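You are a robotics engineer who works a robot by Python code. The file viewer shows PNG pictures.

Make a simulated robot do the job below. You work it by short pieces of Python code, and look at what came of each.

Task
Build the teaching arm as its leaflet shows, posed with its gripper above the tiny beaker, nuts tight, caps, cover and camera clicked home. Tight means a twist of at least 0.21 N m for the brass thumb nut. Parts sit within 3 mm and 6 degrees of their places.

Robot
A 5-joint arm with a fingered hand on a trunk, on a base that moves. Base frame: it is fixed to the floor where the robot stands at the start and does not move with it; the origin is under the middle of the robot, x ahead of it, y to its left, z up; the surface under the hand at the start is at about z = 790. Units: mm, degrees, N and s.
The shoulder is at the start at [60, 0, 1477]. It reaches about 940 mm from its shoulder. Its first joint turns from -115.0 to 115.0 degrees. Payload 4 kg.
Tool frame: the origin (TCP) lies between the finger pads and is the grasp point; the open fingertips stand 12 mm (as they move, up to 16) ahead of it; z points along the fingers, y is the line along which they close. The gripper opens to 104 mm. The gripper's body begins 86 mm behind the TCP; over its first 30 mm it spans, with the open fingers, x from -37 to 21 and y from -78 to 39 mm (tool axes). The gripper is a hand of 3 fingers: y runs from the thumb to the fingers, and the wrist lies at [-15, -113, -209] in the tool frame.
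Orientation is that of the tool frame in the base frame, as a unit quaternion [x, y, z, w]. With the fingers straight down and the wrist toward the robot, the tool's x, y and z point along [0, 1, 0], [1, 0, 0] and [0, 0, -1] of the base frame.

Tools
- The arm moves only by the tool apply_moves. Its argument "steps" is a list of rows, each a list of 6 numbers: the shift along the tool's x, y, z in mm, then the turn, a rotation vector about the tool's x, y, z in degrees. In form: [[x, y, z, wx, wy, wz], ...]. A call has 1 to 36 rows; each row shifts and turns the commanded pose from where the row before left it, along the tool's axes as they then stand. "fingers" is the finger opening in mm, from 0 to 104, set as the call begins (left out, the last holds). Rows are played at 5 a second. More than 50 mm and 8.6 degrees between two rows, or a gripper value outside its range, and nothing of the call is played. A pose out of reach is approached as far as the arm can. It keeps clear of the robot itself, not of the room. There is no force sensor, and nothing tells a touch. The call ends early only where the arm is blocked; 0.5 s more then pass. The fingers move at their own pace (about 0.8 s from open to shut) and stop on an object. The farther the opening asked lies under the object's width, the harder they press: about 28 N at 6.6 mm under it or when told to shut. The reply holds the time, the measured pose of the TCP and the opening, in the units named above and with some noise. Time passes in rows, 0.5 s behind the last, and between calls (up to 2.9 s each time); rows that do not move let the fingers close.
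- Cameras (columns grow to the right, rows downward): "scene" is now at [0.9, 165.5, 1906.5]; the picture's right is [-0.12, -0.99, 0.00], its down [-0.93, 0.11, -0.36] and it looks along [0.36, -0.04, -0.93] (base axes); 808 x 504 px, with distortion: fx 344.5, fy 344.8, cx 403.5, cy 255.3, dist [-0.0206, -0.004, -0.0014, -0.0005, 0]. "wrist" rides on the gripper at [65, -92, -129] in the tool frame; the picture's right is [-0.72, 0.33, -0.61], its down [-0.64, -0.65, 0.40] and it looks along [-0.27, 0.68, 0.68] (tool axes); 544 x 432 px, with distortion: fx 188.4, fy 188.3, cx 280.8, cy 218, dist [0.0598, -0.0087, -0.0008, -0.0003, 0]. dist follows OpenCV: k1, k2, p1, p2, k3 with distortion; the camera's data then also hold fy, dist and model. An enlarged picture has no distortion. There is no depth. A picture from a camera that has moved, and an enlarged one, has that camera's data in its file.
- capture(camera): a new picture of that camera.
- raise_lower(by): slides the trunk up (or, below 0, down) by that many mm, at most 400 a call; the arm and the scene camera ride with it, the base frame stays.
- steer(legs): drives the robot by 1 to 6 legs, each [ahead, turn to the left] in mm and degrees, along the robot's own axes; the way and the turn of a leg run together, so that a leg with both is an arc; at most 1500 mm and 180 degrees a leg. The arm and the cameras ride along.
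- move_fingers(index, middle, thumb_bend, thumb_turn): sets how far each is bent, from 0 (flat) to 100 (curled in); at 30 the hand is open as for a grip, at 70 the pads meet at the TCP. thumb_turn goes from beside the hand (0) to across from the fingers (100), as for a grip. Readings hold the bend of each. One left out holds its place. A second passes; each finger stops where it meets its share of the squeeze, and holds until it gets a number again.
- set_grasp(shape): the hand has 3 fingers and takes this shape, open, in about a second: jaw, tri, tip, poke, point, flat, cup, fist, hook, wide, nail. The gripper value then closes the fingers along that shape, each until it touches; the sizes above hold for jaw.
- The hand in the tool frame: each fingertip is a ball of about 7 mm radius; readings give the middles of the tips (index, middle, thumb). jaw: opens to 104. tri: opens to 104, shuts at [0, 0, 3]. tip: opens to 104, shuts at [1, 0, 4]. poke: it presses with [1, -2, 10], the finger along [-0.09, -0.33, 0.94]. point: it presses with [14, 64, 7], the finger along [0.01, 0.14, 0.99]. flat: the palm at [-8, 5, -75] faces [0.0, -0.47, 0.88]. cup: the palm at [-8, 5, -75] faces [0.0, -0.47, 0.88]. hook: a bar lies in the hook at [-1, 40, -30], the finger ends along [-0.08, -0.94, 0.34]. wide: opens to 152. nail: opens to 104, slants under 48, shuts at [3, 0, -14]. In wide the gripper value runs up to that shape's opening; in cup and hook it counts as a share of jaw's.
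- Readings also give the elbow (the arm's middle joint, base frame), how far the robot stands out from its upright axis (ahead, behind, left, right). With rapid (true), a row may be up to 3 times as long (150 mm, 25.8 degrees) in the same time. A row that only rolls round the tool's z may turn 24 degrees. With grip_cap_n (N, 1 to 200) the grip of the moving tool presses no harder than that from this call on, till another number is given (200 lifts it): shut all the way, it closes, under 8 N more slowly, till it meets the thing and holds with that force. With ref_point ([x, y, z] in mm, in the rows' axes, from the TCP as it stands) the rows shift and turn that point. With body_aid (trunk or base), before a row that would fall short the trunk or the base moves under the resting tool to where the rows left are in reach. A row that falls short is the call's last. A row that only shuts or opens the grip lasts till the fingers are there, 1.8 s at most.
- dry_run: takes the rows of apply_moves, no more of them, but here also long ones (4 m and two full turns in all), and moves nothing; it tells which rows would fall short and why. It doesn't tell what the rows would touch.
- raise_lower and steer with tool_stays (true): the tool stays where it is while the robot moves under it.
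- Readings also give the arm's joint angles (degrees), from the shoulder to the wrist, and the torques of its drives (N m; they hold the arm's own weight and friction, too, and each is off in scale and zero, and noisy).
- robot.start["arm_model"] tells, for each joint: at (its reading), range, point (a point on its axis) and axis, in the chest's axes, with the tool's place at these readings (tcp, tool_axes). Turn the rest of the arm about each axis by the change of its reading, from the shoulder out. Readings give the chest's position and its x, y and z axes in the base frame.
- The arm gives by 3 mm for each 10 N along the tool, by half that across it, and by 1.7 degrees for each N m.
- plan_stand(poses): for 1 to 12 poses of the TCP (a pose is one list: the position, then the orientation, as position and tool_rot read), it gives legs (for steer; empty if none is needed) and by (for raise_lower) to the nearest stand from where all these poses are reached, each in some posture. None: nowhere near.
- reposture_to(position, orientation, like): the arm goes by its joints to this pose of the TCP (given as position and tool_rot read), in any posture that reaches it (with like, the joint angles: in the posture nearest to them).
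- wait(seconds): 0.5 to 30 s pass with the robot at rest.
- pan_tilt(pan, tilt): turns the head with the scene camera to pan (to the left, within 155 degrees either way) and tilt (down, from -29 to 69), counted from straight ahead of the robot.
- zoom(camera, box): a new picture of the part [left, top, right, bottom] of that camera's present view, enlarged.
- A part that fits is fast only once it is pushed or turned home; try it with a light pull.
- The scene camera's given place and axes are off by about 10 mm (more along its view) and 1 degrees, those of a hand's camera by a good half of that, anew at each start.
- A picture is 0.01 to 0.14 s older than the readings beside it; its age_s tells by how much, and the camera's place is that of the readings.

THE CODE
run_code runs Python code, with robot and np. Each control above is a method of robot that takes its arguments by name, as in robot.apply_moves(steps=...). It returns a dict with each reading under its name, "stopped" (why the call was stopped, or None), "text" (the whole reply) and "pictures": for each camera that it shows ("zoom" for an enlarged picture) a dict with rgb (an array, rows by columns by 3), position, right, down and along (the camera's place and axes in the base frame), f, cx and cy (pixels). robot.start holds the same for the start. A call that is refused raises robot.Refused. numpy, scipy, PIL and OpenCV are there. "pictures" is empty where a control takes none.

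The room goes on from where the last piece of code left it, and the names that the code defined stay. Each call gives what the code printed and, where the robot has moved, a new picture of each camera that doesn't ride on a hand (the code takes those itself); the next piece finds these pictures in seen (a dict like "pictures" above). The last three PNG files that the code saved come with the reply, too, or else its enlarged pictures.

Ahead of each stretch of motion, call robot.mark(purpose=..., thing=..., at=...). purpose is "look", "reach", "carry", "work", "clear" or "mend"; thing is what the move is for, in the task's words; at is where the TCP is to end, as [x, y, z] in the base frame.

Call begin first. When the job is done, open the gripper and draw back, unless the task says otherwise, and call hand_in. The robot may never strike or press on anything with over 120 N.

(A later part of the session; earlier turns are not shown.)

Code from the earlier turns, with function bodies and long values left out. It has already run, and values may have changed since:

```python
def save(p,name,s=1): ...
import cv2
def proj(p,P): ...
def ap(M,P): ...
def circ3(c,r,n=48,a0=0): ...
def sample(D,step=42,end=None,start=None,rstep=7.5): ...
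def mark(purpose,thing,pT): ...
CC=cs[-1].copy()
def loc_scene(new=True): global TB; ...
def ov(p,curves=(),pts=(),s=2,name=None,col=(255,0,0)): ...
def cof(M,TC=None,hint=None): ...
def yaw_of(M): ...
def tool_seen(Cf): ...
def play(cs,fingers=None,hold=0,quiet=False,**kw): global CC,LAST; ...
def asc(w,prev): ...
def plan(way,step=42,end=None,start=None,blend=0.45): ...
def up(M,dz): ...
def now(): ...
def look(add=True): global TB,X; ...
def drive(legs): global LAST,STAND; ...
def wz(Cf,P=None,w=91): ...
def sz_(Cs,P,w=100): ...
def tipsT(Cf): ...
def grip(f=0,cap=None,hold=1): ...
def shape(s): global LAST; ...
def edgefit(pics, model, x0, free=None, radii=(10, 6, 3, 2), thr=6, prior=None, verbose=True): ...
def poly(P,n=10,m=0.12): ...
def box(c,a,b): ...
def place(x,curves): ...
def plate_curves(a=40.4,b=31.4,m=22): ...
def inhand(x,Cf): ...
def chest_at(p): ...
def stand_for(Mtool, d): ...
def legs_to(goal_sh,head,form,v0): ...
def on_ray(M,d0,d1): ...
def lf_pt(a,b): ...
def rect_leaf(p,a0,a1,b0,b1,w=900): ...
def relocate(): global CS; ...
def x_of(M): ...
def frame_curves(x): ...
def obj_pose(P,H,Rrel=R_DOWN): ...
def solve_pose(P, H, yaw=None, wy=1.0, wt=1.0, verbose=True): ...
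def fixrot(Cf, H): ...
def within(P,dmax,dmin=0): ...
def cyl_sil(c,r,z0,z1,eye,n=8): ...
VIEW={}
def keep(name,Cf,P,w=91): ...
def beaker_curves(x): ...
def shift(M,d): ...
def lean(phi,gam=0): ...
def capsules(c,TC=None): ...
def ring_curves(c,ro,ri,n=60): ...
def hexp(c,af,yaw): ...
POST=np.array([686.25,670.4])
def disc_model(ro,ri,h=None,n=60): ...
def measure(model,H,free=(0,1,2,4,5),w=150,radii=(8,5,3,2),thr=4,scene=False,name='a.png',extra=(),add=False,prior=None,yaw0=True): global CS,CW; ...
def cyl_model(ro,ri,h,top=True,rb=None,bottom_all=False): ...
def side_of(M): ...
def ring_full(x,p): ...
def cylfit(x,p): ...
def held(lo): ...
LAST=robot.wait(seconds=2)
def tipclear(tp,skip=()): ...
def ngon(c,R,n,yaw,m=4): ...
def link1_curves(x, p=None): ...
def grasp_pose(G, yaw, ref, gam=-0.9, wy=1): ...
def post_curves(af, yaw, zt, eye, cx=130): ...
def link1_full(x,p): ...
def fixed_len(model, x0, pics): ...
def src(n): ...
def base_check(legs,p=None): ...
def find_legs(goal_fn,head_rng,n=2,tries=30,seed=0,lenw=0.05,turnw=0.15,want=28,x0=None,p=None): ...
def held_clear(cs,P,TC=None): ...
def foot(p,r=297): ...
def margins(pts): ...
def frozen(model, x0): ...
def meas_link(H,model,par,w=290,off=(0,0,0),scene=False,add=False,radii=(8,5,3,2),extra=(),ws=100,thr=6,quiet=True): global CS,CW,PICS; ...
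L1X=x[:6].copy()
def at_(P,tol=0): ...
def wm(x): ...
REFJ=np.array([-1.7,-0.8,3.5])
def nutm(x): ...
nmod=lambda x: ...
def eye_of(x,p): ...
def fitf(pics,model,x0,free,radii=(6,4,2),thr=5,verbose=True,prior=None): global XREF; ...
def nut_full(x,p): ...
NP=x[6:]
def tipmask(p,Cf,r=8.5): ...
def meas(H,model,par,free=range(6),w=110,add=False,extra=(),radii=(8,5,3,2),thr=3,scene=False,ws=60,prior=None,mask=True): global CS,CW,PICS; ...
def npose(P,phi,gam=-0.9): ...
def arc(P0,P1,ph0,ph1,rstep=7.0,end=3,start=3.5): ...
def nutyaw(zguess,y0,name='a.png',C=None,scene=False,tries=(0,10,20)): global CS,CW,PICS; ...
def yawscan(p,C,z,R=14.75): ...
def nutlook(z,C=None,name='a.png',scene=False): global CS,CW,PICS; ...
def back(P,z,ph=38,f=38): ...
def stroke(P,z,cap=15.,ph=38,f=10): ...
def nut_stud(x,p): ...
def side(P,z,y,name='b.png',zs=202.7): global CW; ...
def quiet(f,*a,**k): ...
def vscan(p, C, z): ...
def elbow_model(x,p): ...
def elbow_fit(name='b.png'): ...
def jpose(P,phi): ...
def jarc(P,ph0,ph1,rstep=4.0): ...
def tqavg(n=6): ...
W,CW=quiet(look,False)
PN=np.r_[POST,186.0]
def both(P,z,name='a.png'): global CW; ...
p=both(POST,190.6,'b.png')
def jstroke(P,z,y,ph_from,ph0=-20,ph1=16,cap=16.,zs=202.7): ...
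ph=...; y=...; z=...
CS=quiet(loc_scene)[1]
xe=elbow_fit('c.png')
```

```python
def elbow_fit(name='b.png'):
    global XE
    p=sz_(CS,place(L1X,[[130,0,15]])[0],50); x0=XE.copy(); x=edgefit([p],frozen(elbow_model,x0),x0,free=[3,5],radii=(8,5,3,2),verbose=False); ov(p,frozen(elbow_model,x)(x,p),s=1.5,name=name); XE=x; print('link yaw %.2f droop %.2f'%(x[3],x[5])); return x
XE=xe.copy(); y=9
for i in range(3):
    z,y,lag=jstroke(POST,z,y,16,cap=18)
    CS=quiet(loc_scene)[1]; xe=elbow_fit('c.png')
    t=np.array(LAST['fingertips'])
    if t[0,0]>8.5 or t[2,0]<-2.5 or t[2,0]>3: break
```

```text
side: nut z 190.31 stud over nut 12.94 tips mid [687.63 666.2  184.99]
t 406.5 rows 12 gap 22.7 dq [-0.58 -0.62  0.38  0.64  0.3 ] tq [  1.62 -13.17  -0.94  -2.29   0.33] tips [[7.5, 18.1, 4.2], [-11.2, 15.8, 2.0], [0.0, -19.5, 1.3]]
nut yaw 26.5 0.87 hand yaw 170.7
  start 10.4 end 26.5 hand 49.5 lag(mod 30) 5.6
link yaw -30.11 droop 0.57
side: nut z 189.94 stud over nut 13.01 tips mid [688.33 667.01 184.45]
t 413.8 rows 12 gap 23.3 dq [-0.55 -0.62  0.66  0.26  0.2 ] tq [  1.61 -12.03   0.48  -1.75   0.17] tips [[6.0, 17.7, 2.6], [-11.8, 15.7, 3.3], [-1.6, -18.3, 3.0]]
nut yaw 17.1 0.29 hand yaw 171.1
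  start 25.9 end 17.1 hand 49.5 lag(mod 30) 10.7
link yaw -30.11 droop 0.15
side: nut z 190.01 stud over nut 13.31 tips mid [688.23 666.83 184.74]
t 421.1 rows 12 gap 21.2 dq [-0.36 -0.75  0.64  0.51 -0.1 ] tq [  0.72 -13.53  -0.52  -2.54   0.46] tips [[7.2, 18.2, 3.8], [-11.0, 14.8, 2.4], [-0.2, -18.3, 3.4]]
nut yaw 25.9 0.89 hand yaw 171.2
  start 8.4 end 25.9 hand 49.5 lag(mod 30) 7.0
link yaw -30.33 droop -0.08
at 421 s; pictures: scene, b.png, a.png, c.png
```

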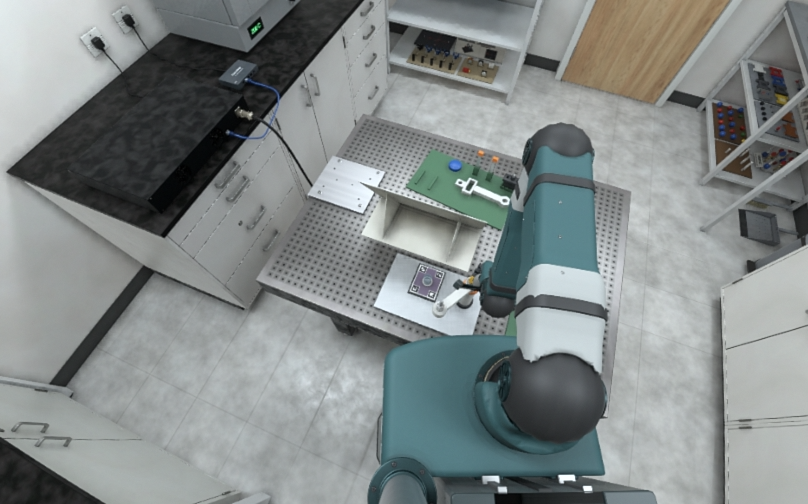

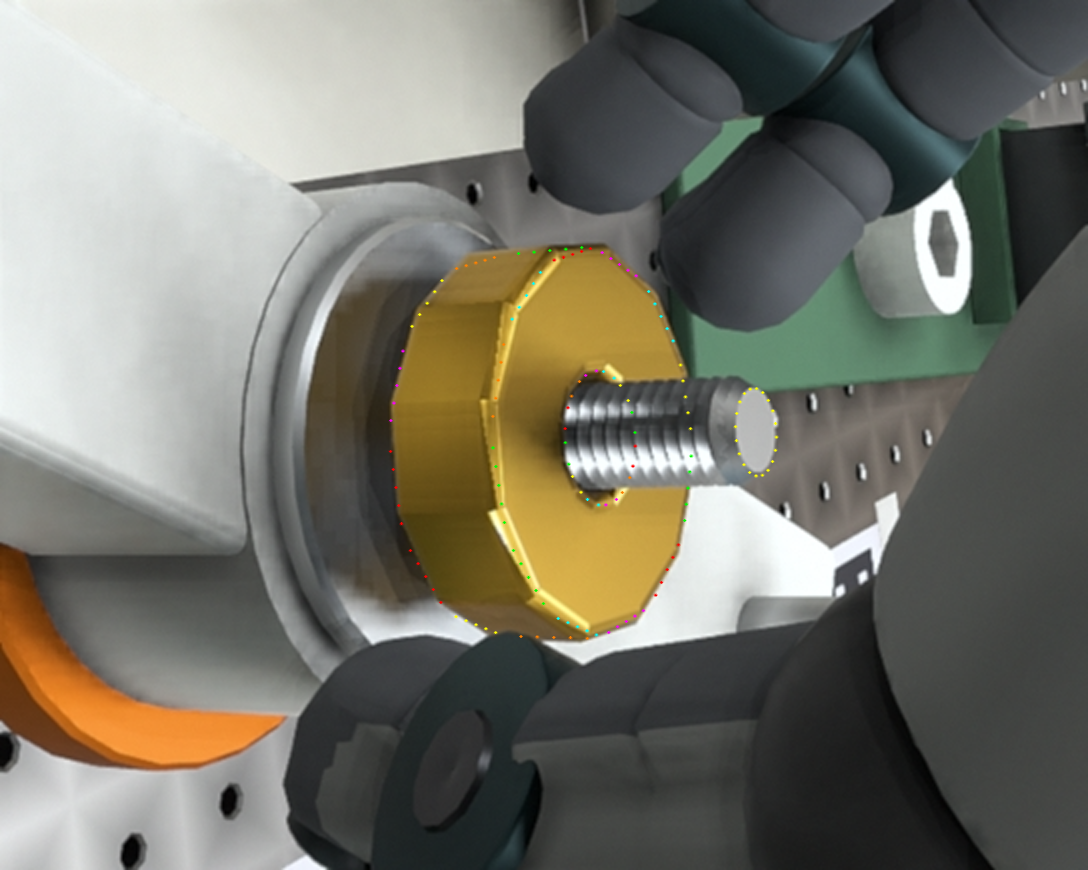

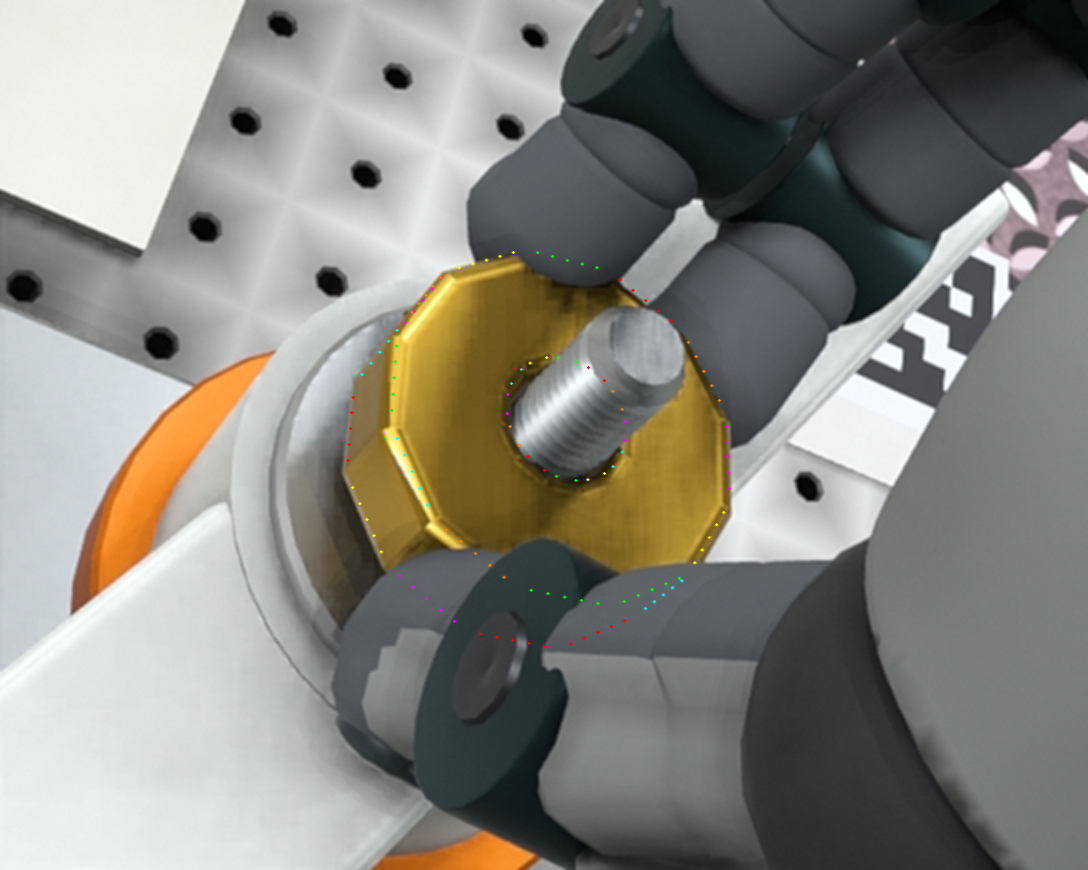

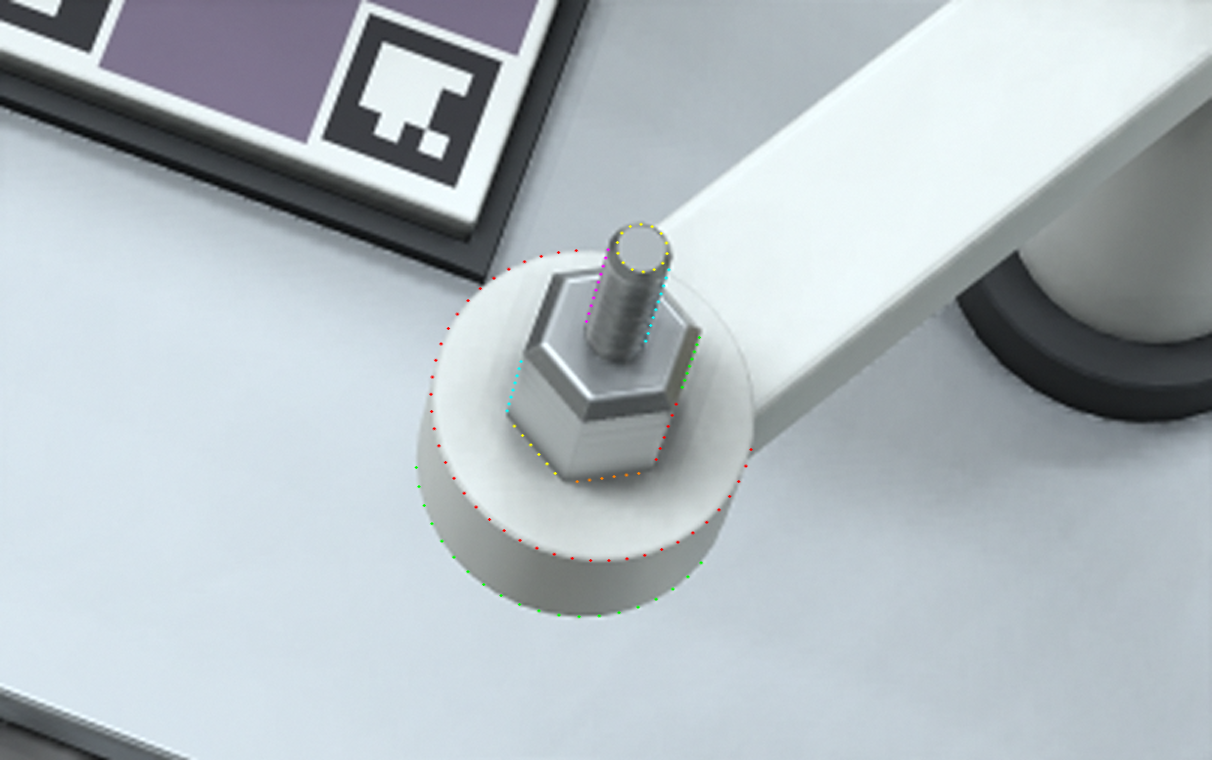

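```python
def yawfit(p,P,z):
    # brute force over the yaw: edge strength along the top outline and the vertical edges
    im=cv2.GaussianBlur(p['rgb'].astype(np.float32),(0,0),0.8); G=np.sqrt((cv2.Sobel(im,cv2.CV_32F,1,0)**2+cv2.Sobel(im,cv2.CV_32F,0,1)**2).sum(2))
    ye=(np.minimum(im[...,0],im[...,1])-im[...,2])/(im.mean(2)+20); ym=(ye>0.35).astype(np.float32); ok=~p['mask']
    eye=np.array(p['position'])-[P[0],P[1],z]; out=[]
    ys,xs=np.mgrid[:ym.shape[0],:ym.shape[1]]
    hole=np.zeros(ym.shape,np.uint8); cv2.fillConvexPoly(hole,cv2.convexHull(proj(p,np.vstack([circ3([P[0],P[1],z],6.5),circ3([P[0],P[1],z+16],5.5)])).round().astype(np.int32)),1)
    band=np.zeros(ym.shape,np.uint8); cv2.fillConvexPoly(band,cv2.convexHull(proj(p,np.vstack([circ3([P[0],P[1],z],16.5),circ3([P[0],P[1],z-3],16.5)])).round().astype(np.int32)),1)
    ok&=(hole==0)&(band>0)
    for y in np.arange(0,30,1.):
        a=np.radians(y+30*np.arange(12)); V=np.c_[P[0]+14.95*np.cos(a),P[1]+14.95*np.sin(a)]; best=1e9
        U=proj(p,np.vstack([np.c_[V,np.full(12,z-0.45)],np.c_[V,np.full(12,z-8.6)]])); m=np.zeros(ym.shape,np.uint8)
        cv2.fillConvexPoly(m,(cv2.convexHull(U.astype(np.float32))*16).round().astype(np.int32),255,cv2.LINE_AA,4); m=m.astype(np.float32)/255
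        for dx in range(-3,4):
            for dy in range(-3,4): best=min(best,np.abs(np.roll(m,(dy,dx),(0,1))-ym)[ok].sum())
        out.append(best)
    out=np.array(out); s=(out*np.exp(1j*np.radians(np.arange(30)*12))).sum(); return round(np.degrees(np.angle(-s))/12%30,1)
def both(P,z,name='a.png'):
    global CW
    W,CW=quiet(look,False); p=wz(CW,np.r_[P[:2],z-4],100); p['mask']=tipmask(p,CW)
    v=vscan(p,P,z); y2=yawfit(p,P,z); ov(p,nut_full(np.r_[P[:2],z,v[0] if v[1]>0.6 else y2,0,0,NP],p),name=name)
    print('nut yaw edges',float(v[0]),float(v[1]),'outline',y2,'hand yaw %.1f'%yaw_of(tool_seen(CW))); return p
PN=np.r_[POST,185.3]; z=189.8
play([CC],fingers=40,hold=1,quiet=True); p=both(POST,z)
play(jarc(PN,16,-20,rstep=8),quiet=True); xs=quiet(side,POST,z,25.9)
play([CC,cof(jpose(PN,-20))],fingers=12,hold=1,quiet=True,grip_cap_n=20.); p=both(POST,z)
for a,b,n in ((-20,-11,'a.png'),(-11,-2,'b.png'),(-2,7,'c.png')):
    play(jarc(PN,a,b,rstep=6)); p=both(POST,z,n)
```

```text
nut yaw edges 28.1 0.74 outline 24.7 hand yaw 170.9
side: nut z 189.74 stud over nut 13.35 tips mid [689.37 665.75 183.69]
nut yaw edges 29.9 0.25 outline 15.0 hand yaw 220.4
t 426.4 rows 4 gap 21.5 dq [-0.54 -0.71  0.52  0.54 -0.05] tq [ -0.27 -12.64   0.5   -1.39   0.09] tips [[7.5, 17.0, 4.4], [-11.3, 15.3, 2.9], [-0.2, -18.8, 3.3]]
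nut yaw edges 22.1 0.44 outline 22.6 hand yaw 209.2
t 427.4 rows 4 gap 20.4 dq [-0.48 -0.62  0.44  0.63  0.05] tq [  0.26 -13.67  -0.57  -2.11   0.34] tips [[7.5, 17.0, 4.4], [-10.5, 14.6, 2.5], [0.4, -18.9, 3.5]]
nut yaw edges 11.7 0.41 outline 5.2 hand yaw 196.1
t 428.5 rows 4 gap 20.6 dq [-0.52 -0.61  0.47  0.59 -0.1 ] tq [  0.41 -13.7   -0.54  -2.29   0.51] tips [[7.5, 17.0, 4.4], [-10.5, 14.6, 2.5], [-0.9, -18.4, 2.6]]
nut yaw edges 6.0 0.6 outline 26.8 hand yaw 183.2
at 429 s; pictures: scene, a.png, b.png, c.png
```

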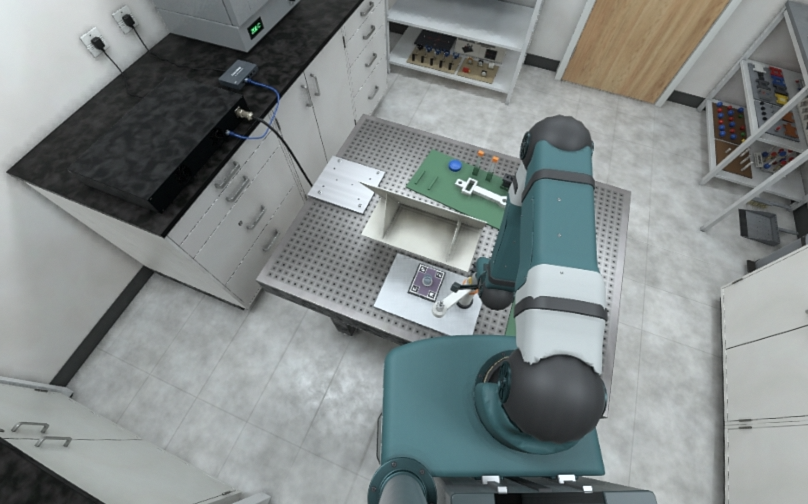

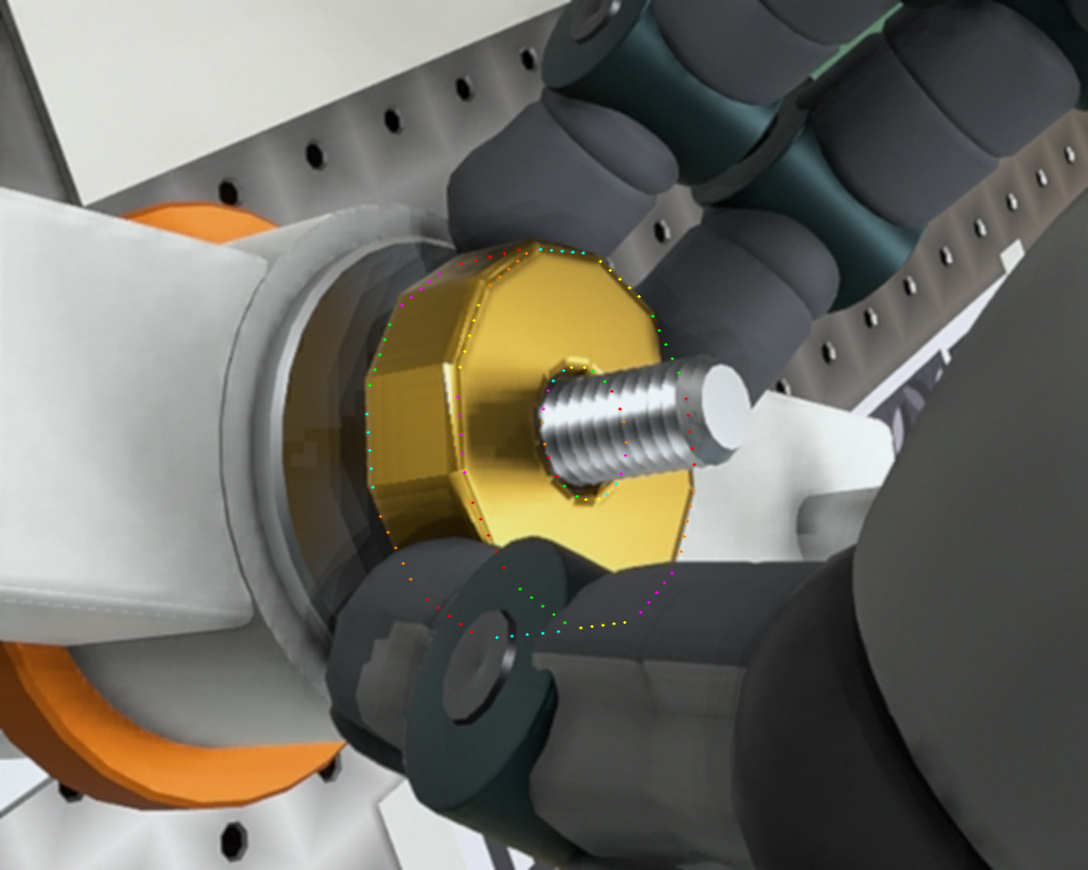

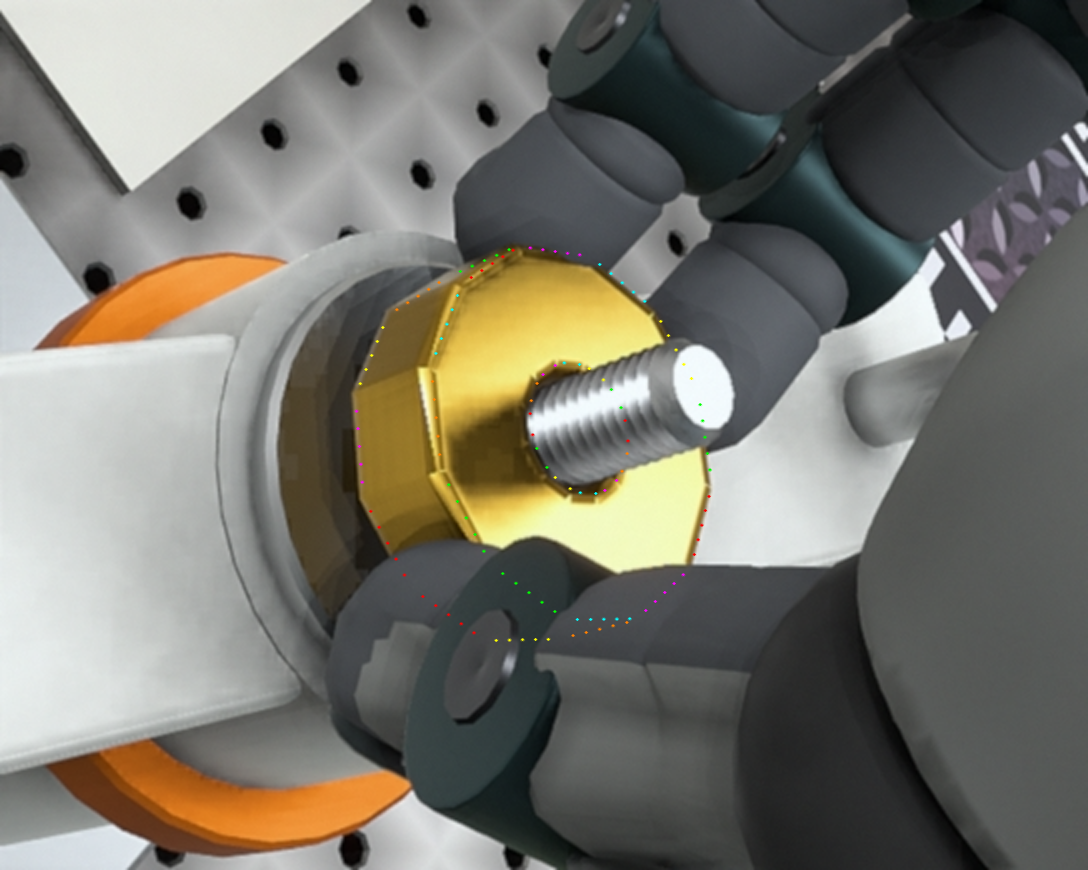

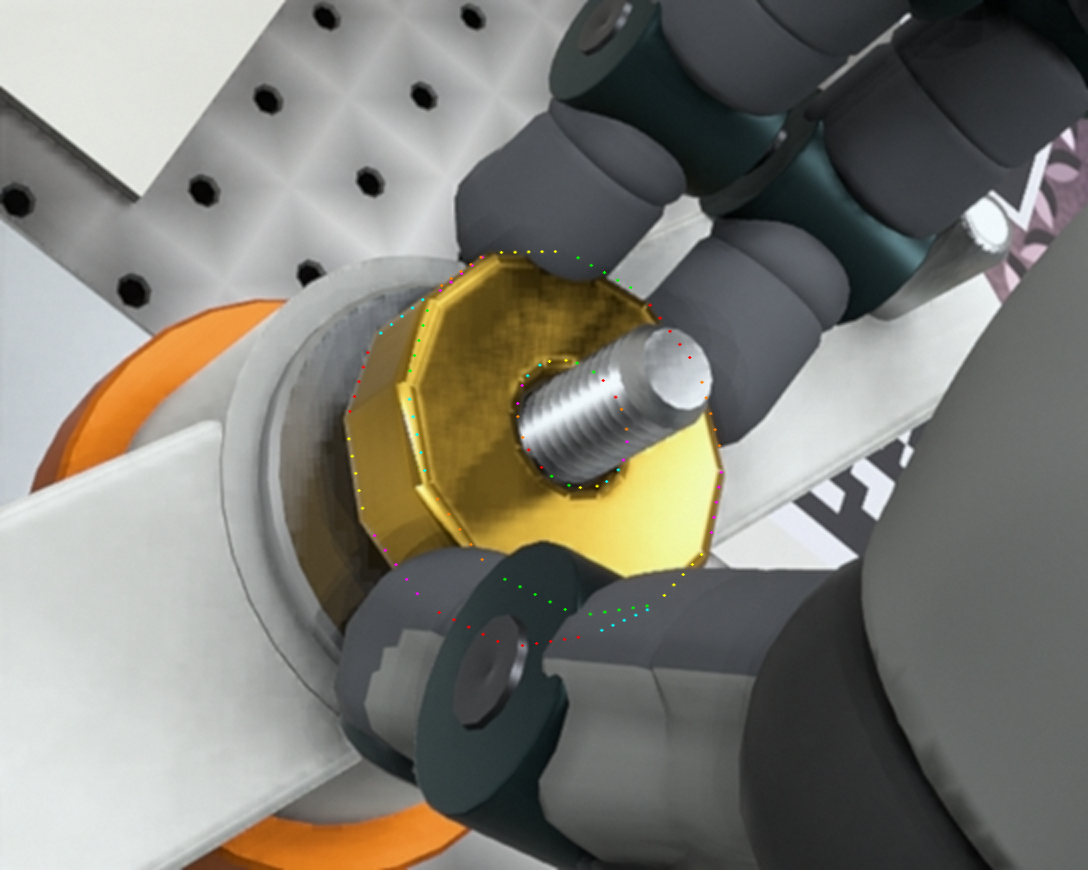

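```python
def cyaw(p,P,z):
    # corners of the top outline: rectify the top face, then match the bright/dark bevel lines of a 12-gon
    im=cv2.GaussianBlur(p['rgb'].astype(np.float32),(0,0),0.7); eye=np.array(p['position'])-[P[0],P[1],z]; a0=np.degrees(np.arctan2(eye[1],eye[0]))
    L=np.log(im.sum(2)+40); a=np.arange(a0-75,a0+75,0.5); best=[]
    zz=np.linspace(z-7,z-0.6,16); Pp=np.stack([np.outer(P[0]+14.8*np.cos(np.radians(a)),1+0*zz),np.outer(P[1]+14.8*np.sin(np.radians(a)),1+0*zz),np.outer(1+0*a,zz)],-1)
    U=proj(p,Pp.reshape(-1,3)).reshape(len(a),len(zz),2).astype(np.float32); v=cv2.remap(im,U[...,0],U[...,1],cv2.INTER_CUBIC)
    return a,v
def strip(p,P,z):
    a,v=cyaw(p,P,z); im=cv2.resize(np.clip(v,0,255).astype(np.uint8).transpose(1,0,2)[::-1],None,fx=3,fy=5,interpolation=cv2.INTER_CUBIC)
    im=np.ascontiguousarray(np.vstack([im,np.full((22,im.shape[1],3),255,np.uint8)]))
    for t in range(int(np.ceil(a[0]/10))*10,int(a[-1]),10):
        X_=int((t-a[0])*6); cv2.line(im,(X_,80),(X_,86),(0,0,0),1); cv2.putText(im,str(t%360),(X_-12,99),0,0.38,(0,0,0),1)
    return im
STR=[strip(p,POST,z)]
play(jarc(PN,7,16,rstep=6)); p=both(POST,z); STR.append(strip(p,POST,z))
play([CC],fingers=40,hold=1,quiet=True); p=both(POST,z); STR.append(strip(p,POST,z))
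play(jarc(PN,16,-20,rstep=8),quiet=True); xs=quiet(side,POST,z,15); STR.append(strip(VIEW['nutside'][-1],POST,z))
play([CC,cof(jpose(PN,-20))],fingers=12,hold=1,quiet=True,grip_cap_n=20.); p=both(POST,z); STR.append(strip(p,POST,z))
for a,b,n in ((-20,-11,'a.png'),(-11,-2,'a.png')):
    play(jarc(PN,a,b,rstep=6)); p=both(POST,z,n); STR.append(strip(p,POST,z))
save(np.vstack(STR),'c.png')
```

```text
t 429.6 rows 4 gap 21.5 dq [-0.51 -0.45  0.43  0.32 -0.3 ] tq [  0.27 -14.01  -0.4   -2.63   0.52] tips [[6.0, 17.5, 3.2], [-11.2, 16.0, 2.0], [-1.2, -19.7, 2.9]]
nut yaw edges 20.4 0.46 outline 9.9 hand yaw 171.5
nut yaw edges 14.5 0.64 outline 18.2 hand yaw 171.2
side: nut z 189.74 stud over nut 13.51 tips mid [689.85 667.09 184.49]
nut yaw edges 12.4 0.69 outline 15.0 hand yaw 220.2
t 435.2 rows 4 gap 22.5 dq [-0.54 -0.79  0.65  0.6  -0.35] tq [ -1.33 -12.8   -0.75  -1.7    0.33] tips [[6.4, 16.1, 3.2], [-11.1, 15.7, 2.1], [-1.6, -19.4, 2.7]]
nut yaw edges 5.4 0.62 outline 15.0 hand yaw 209.6
t 436.3 rows 4 gap 22.0 dq [-0.51 -0.57  0.56  0.26 -0.05] tq [ -0.83 -13.57  -1.46  -2.08   0.52] tips [[5.8, 16.0, 3.2], [-11.1, 15.5, 3.3], [-1.9, -19.8, 3.3]]
nut yaw edges 23.0 0.73 outline 29.8 hand yaw 196.3
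at 436 s; pictures: scene, b.png, a.png, c.png
```

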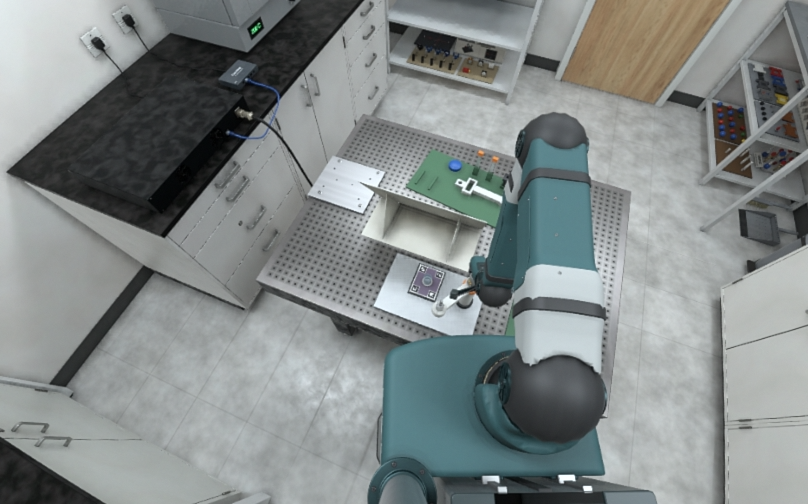

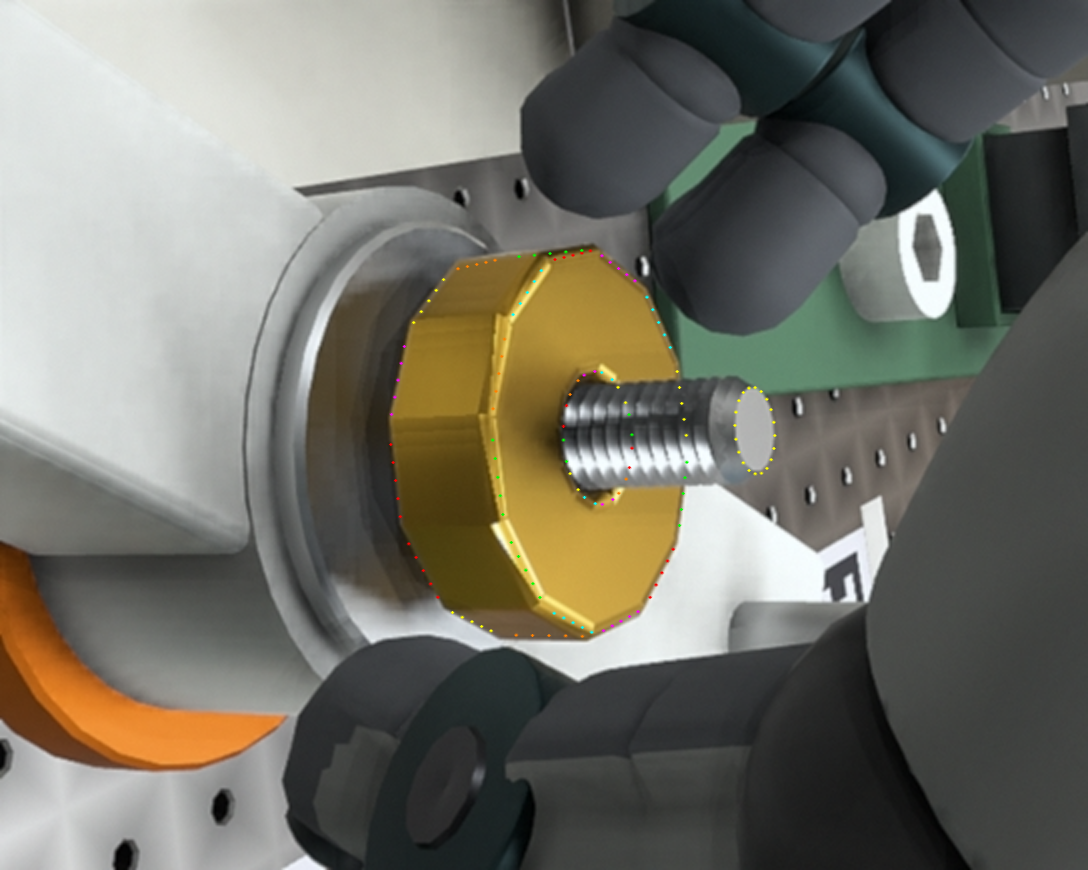

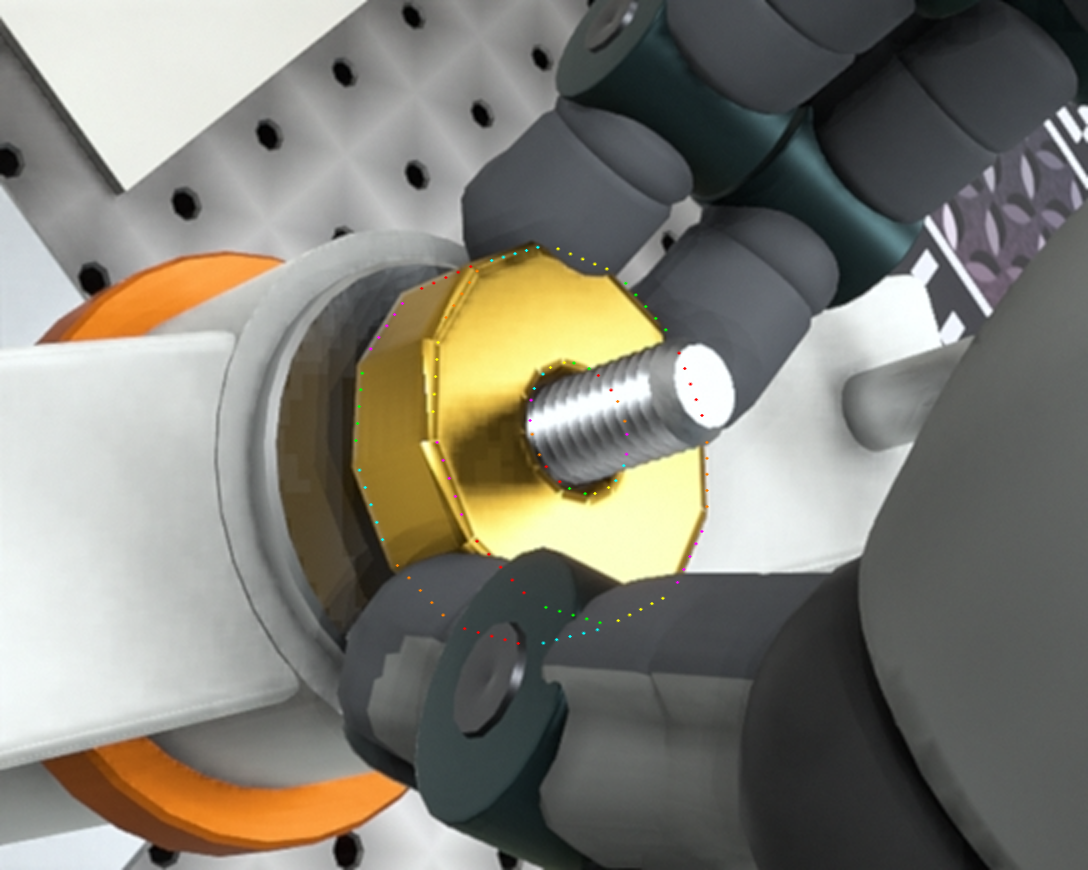

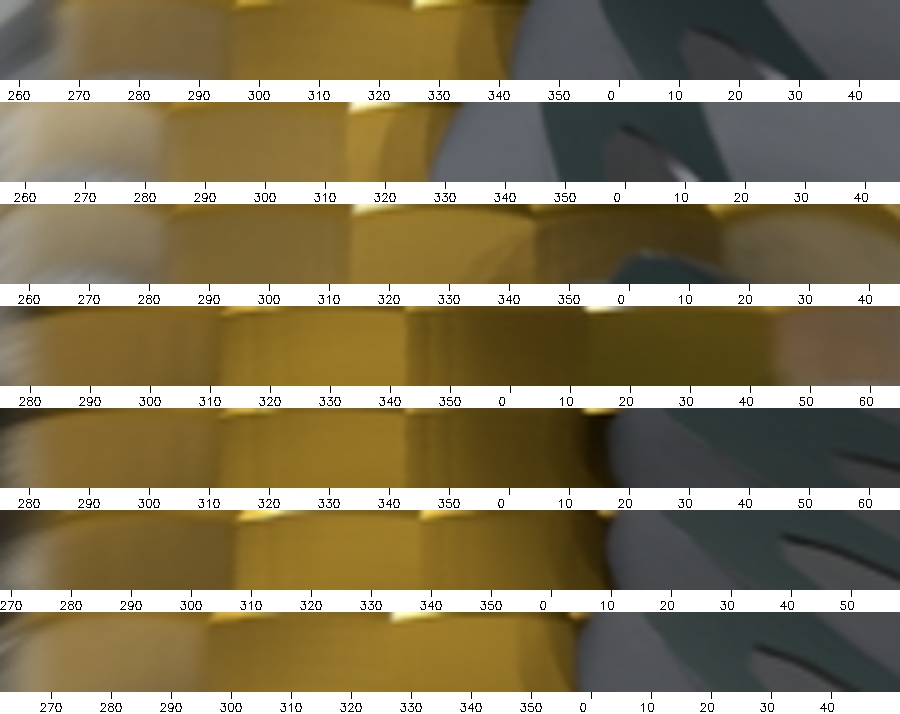

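```python
def look_nut(P,z,name='a.png'):
    global CW
    W,CW=quiet(look,False); p=wz(CW,np.r_[P[:2],z-4],100); STR.append(strip(p,P,z)); save(p,name,2); print('   hand yaw %.1f'%yaw_of(tool_seen(CW))); return p
STR=STR[-1:]
for a,b in ((-2,7),(7,16)):
    play(jarc(PN,a,b,rstep=6)); p=look_nut(POST,z)
save(np.vstack(STR),'c.png')
CS=quiet(loc_scene)[1]; xe=elbow_fit('b.png')
```

```text
t 437.4 rows 4 gap 21.7 dq [-0.42 -0.54  0.53  0.36 -0.3 ] tq [  0.12 -13.94  -1.15  -2.7    0.57] tips [[5.7, 16.2, 3.0], [-11.1, 15.5, 3.3], [-1.0, -19.9, 3.0]]
   hand yaw 183.3
t 438.7 rows 4 gap 21.8 dq [-0.56 -0.46  0.56  0.31 -0.2 ] tq [ -0.37 -14.1   -0.8   -2.82   0.78] tips [[5.7, 16.2, 3.0], [-11.1, 15.5, 3.3], [-1.0, -19.9, 3.0]]
   hand yaw 171.5
link yaw -31.32 droop -0.09
at 439 s; pictures: scene, a.png, c.png, b.png
```

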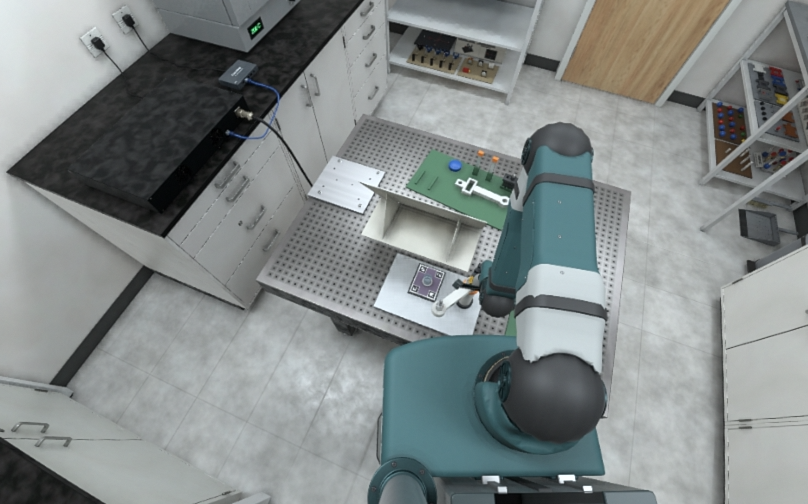

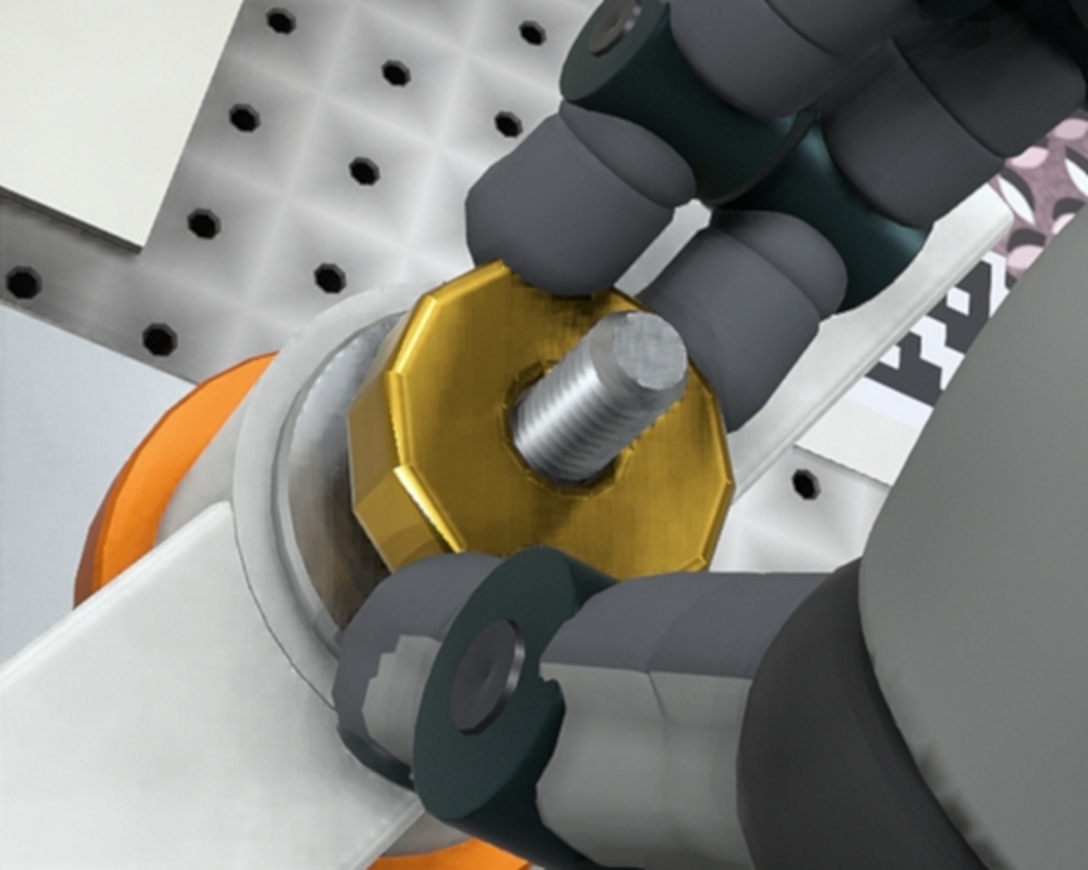

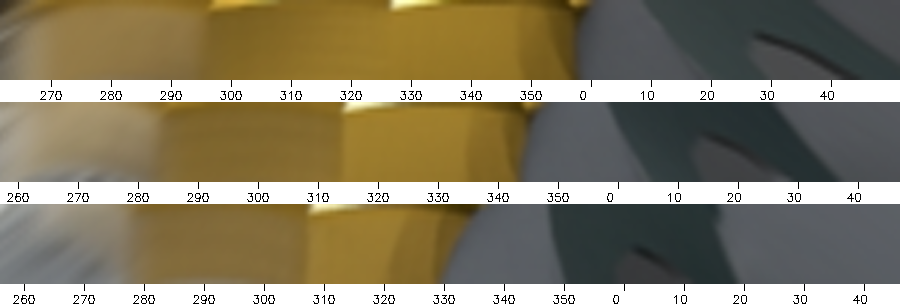

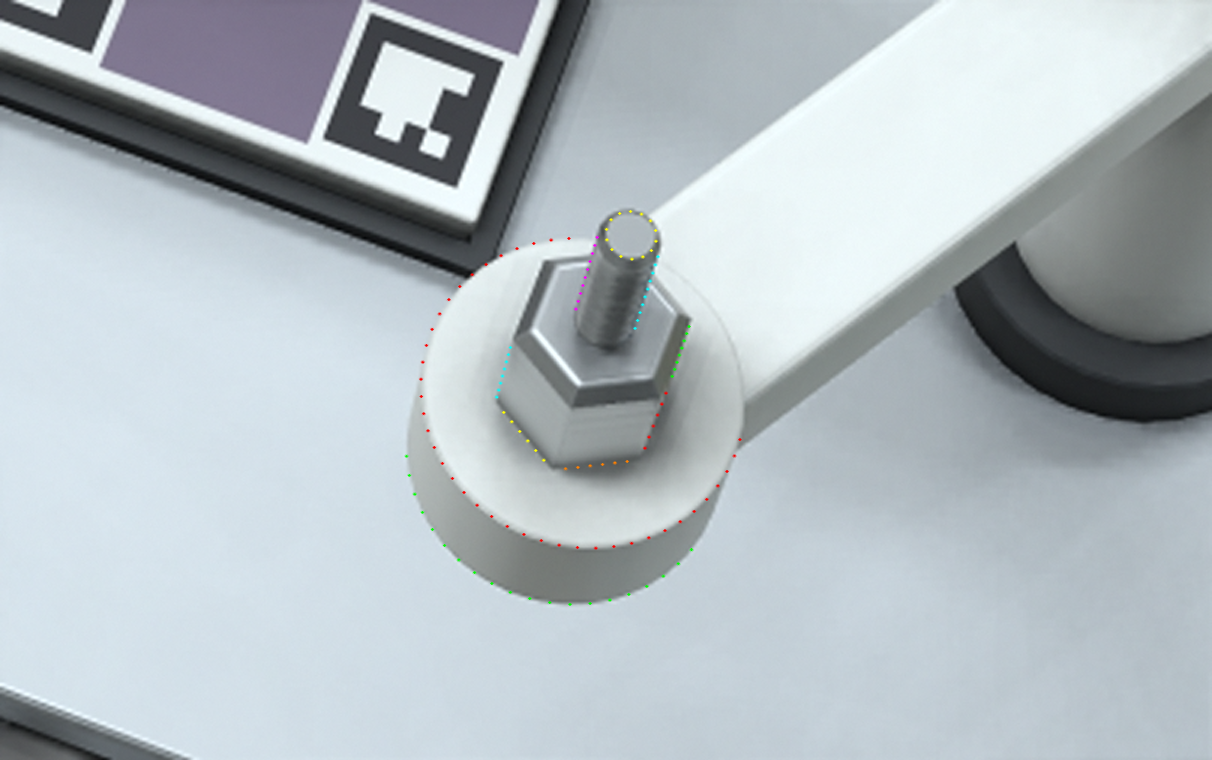

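```python
def jarc2(P0,P1,ph0,ph1,rstep=6.0):
    D=np.array([cof(jpose(np.array(P0)+(np.array(P1)-np.array(P0))*t,ph0+(ph1-ph0)*t)) for t in np.linspace(0,1,60)]); D+=np.outer(np.clip(1-np.linspace(0,1,60)*4,0,1),CC-D[0])
    return sample(D,42,3*42/7.5,3*42/7.5,rstep)
STR=[]
play([CC],fingers=40,hold=1); p=look_nut(POST,z)
PN=np.r_[POST,185.6]
play(jarc(PN,16,-14,rstep=8)); p=look_nut(POST,z); print(tipsT(CW))
play([CC,cof(jpose(PN,-14))],fingers=10,hold=1,grip_cap_n=24.)
for a,b in ((-14,-4),(-4,5),(5,14)):
    play(jarc2(ap(now(),REFJ),ap(now(),REFJ)+[0,0,-0.5],a,b)); p=look_nut(POST,z)
save(np.vstack(STR),'c.png')
```

```text
t 439.8 rows 1 gap 40.3 dq [-0.46 -0.76  0.66  0.31  0.2 ] tq [ -0.27 -11.11   1.75  -0.77   0.07] tips [[6.0, 26.5, 4.8], [-11.1, 26.6, 3.6], [-0.2, -29.0, 2.9]]
   hand yaw 171.1
t 441.9 rows 8 gap 39.9 dq [-0.41 -0.8   0.58  0.28 -0.02] tq [  0.55 -11.33   1.87  -0.68   0.13] tips [[6.0, 26.5, 4.8], [-11.1, 26.6, 3.6], [0.2, -28.4, 3.0]]
   hand yaw 213.1
[[667.61 649.47 182.83]
 [658.7  663.11 188.17]
 [710.83 683.78 185.25]]
t 443.1 rows 2 gap 22.5 dq [-0.43 -0.78  0.63  0.51  0.18] tq [  0.08 -12.64   0.02  -1.48   0.  ] tips [[5.6, 16.7, 2.3], [-10.5, 16.8, 2.6], [2.0, -17.6, 2.1]]
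t 444.2 rows 4 gap 21.3 dq [-0.66 -0.73  0.66  0.25 -0.01] tq [  2.   -12.63   0.47  -1.56   0.15] tips [[6.5, 14.9, 2.7], [-10.5, 16.8, 2.6], [-2.3, -19.7, 2.1]]
   hand yaw 199.3
t 445.4 rows 4 gap 21.1 dq [-0.69 -0.81  0.66  0.34 -0.2 ] tq [  2.27 -11.98   0.39  -1.29   0.24] tips [[6.5, 14.9, 2.7], [-10.5, 16.8, 2.6], [-2.3, -19.7, 2.1]]
   hand yaw 186.3
t 446.6 rows 4 gap 21.1 dq [-0.69 -0.85  0.72  0.39 -0.28] tq [  3.23 -11.07   1.11  -1.07   0.23] tips [[5.9, 14.6, 3.5], [-10.4, 17.0, 2.7], [1.1, -19.1, 1.7]]
   hand yaw 174.0
at 447 s; pictures: scene, a.png, c.png
```

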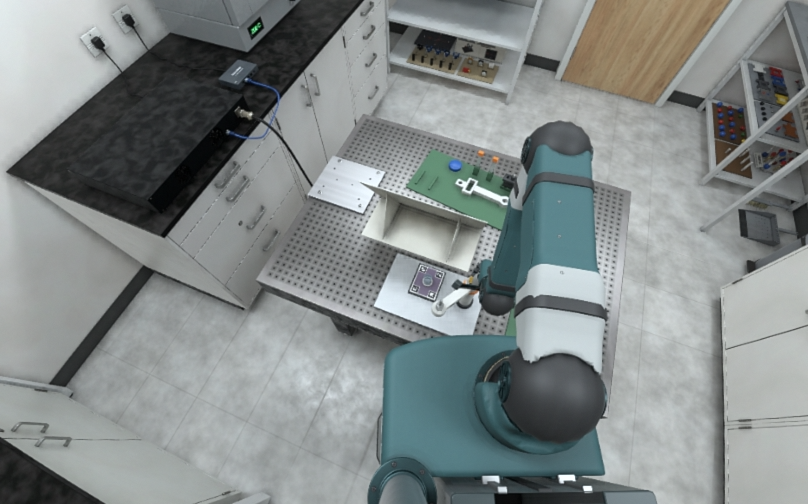

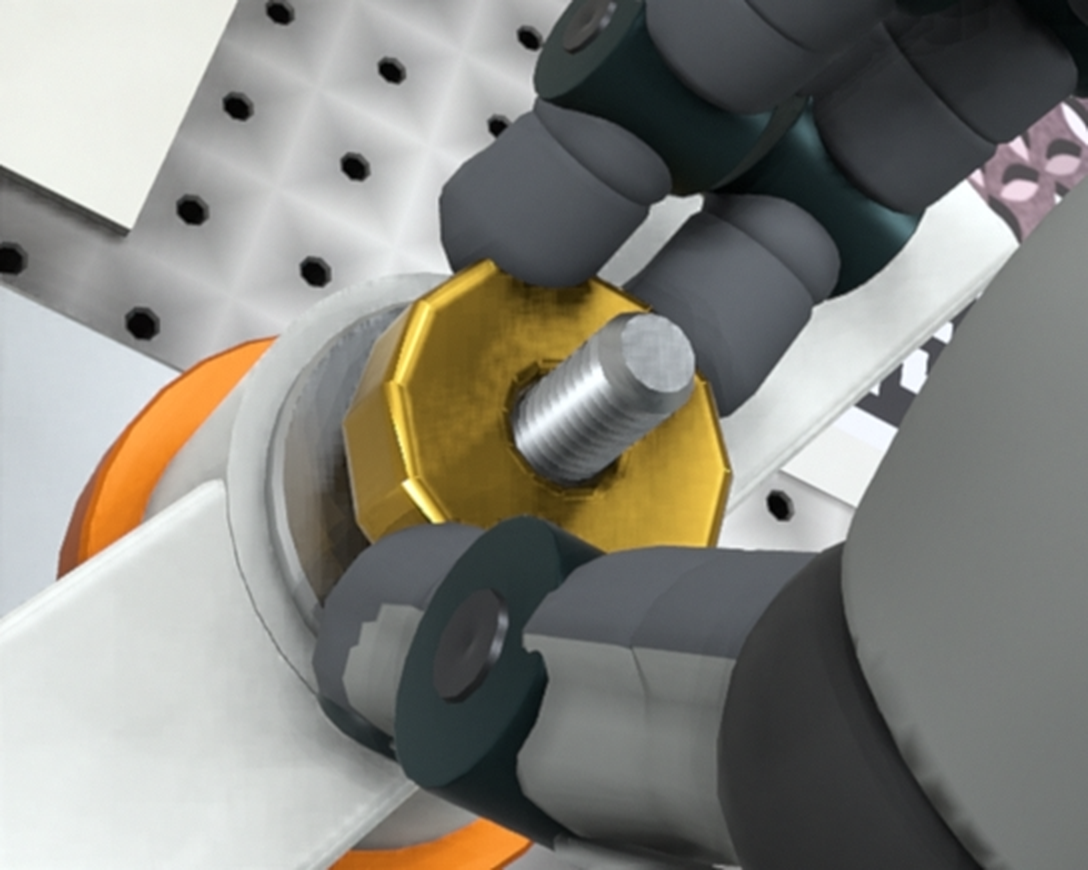

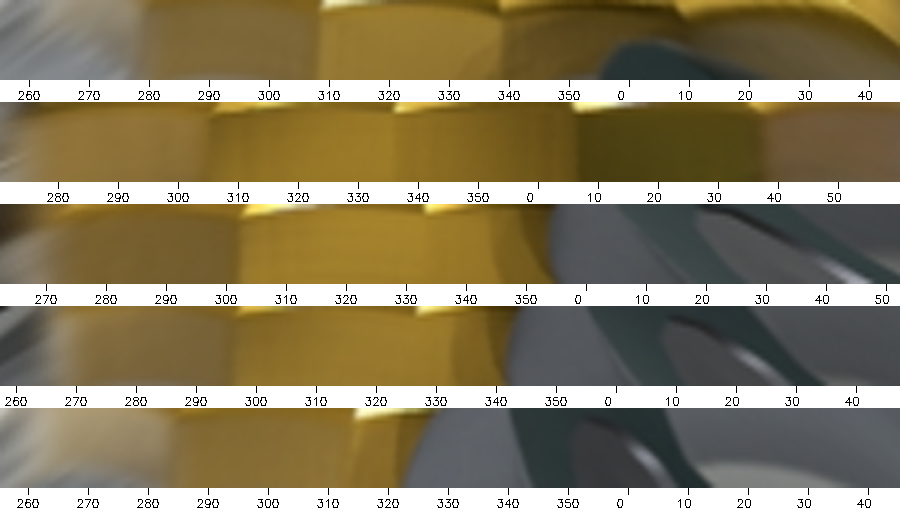

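```python
STR=[]
play([CC],fingers=40,hold=1); p=look_nut(POST,z)
PN=np.r_[POST,185.8]
play(jarc(PN,14,-12,rstep=8)); p=look_nut(POST,z); print(tipsT(CW))
play([CC,cof(jpose(PN,-12))],fingers=10,hold=1,grip_cap_n=24.)
for a,b in ((-12,0),(0,12)):
    play(jarc2(ap(now(),REFJ),ap(now(),REFJ)+[0,0,-0.3],a,b)); p=look_nut(POST,z)
play([CC],fingers=40,hold=1); p=look_nut(POST,z)
save(np.vstack(STR),'c.png')
CS=quiet(loc_scene)[1]; xe=elbow_fit('b.png')
```

```text
t 447.7 rows 1 gap 40.5 dq [-0.39 -0.95  0.72  0.39 -0.08] tq [ -0.02 -10.58   1.55  -0.77   0.06] tips [[5.5, 27.7, 3.3], [-11.9, 27.5, 3.2], [-0.7, -29.3, 3.1]]
   hand yaw 173.6
t 449.5 rows 7 gap 41.0 dq [-0.34 -0.82  0.7   0.23  0.28] tq [ -0.85 -10.85   1.57  -0.83   0.14] tips [[5.5, 27.7, 3.3], [-11.9, 27.5, 3.2], [-0.7, -29.3, 3.1]]
   hand yaw 210.2
[[665.62 649.65 184.93]
 [657.29 664.47 188.64]
 [711.87 683.53 185.55]]
t 450.3 rows 2 gap 23.8 dq [-0.4  -0.8   0.74  0.16  0.38] tq [ -0.69 -11.59   0.47  -1.31   0.19] tips [[6.0, 18.3, 4.3], [-11.0, 18.1, 3.2], [0.4, -18.4, 3.3]]
t 451.8 rows 5 gap 19.5 dq [-0.6  -0.84  0.68  0.56  0.1 ] tq [  0.67 -12.99  -0.54  -1.71   0.32] tips [[7.1, 16.1, 3.5], [-10.4, 17.0, 2.9], [-4.8, -19.1, 1.9]]
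   hand yaw 193.3
t 453.2 rows 5 gap 19.2 dq [-0.67 -0.99  0.67  0.72 -0.08] tq [ -2.09 -12.2   -0.23  -1.75   0.76] tips [[6.6, 16.2, 4.3], [-10.4, 17.0, 2.9], [-2.9, -18.9, 2.0]]
   hand yaw 176.5
t 454.2 rows 1 gap 40.1 dq [-0.47 -0.99  0.57  0.72  0.22] tq [  0.18 -10.62   1.82  -0.79   0.08] tips [[5.5, 26.7, 3.7], [-10.8, 26.6, 4.1], [-0.7, -29.8, 3.0]]
   hand yaw 176.2
link yaw -32.06 droop -0.04
at 454 s; pictures: scene, a.png, c.png, b.png
```

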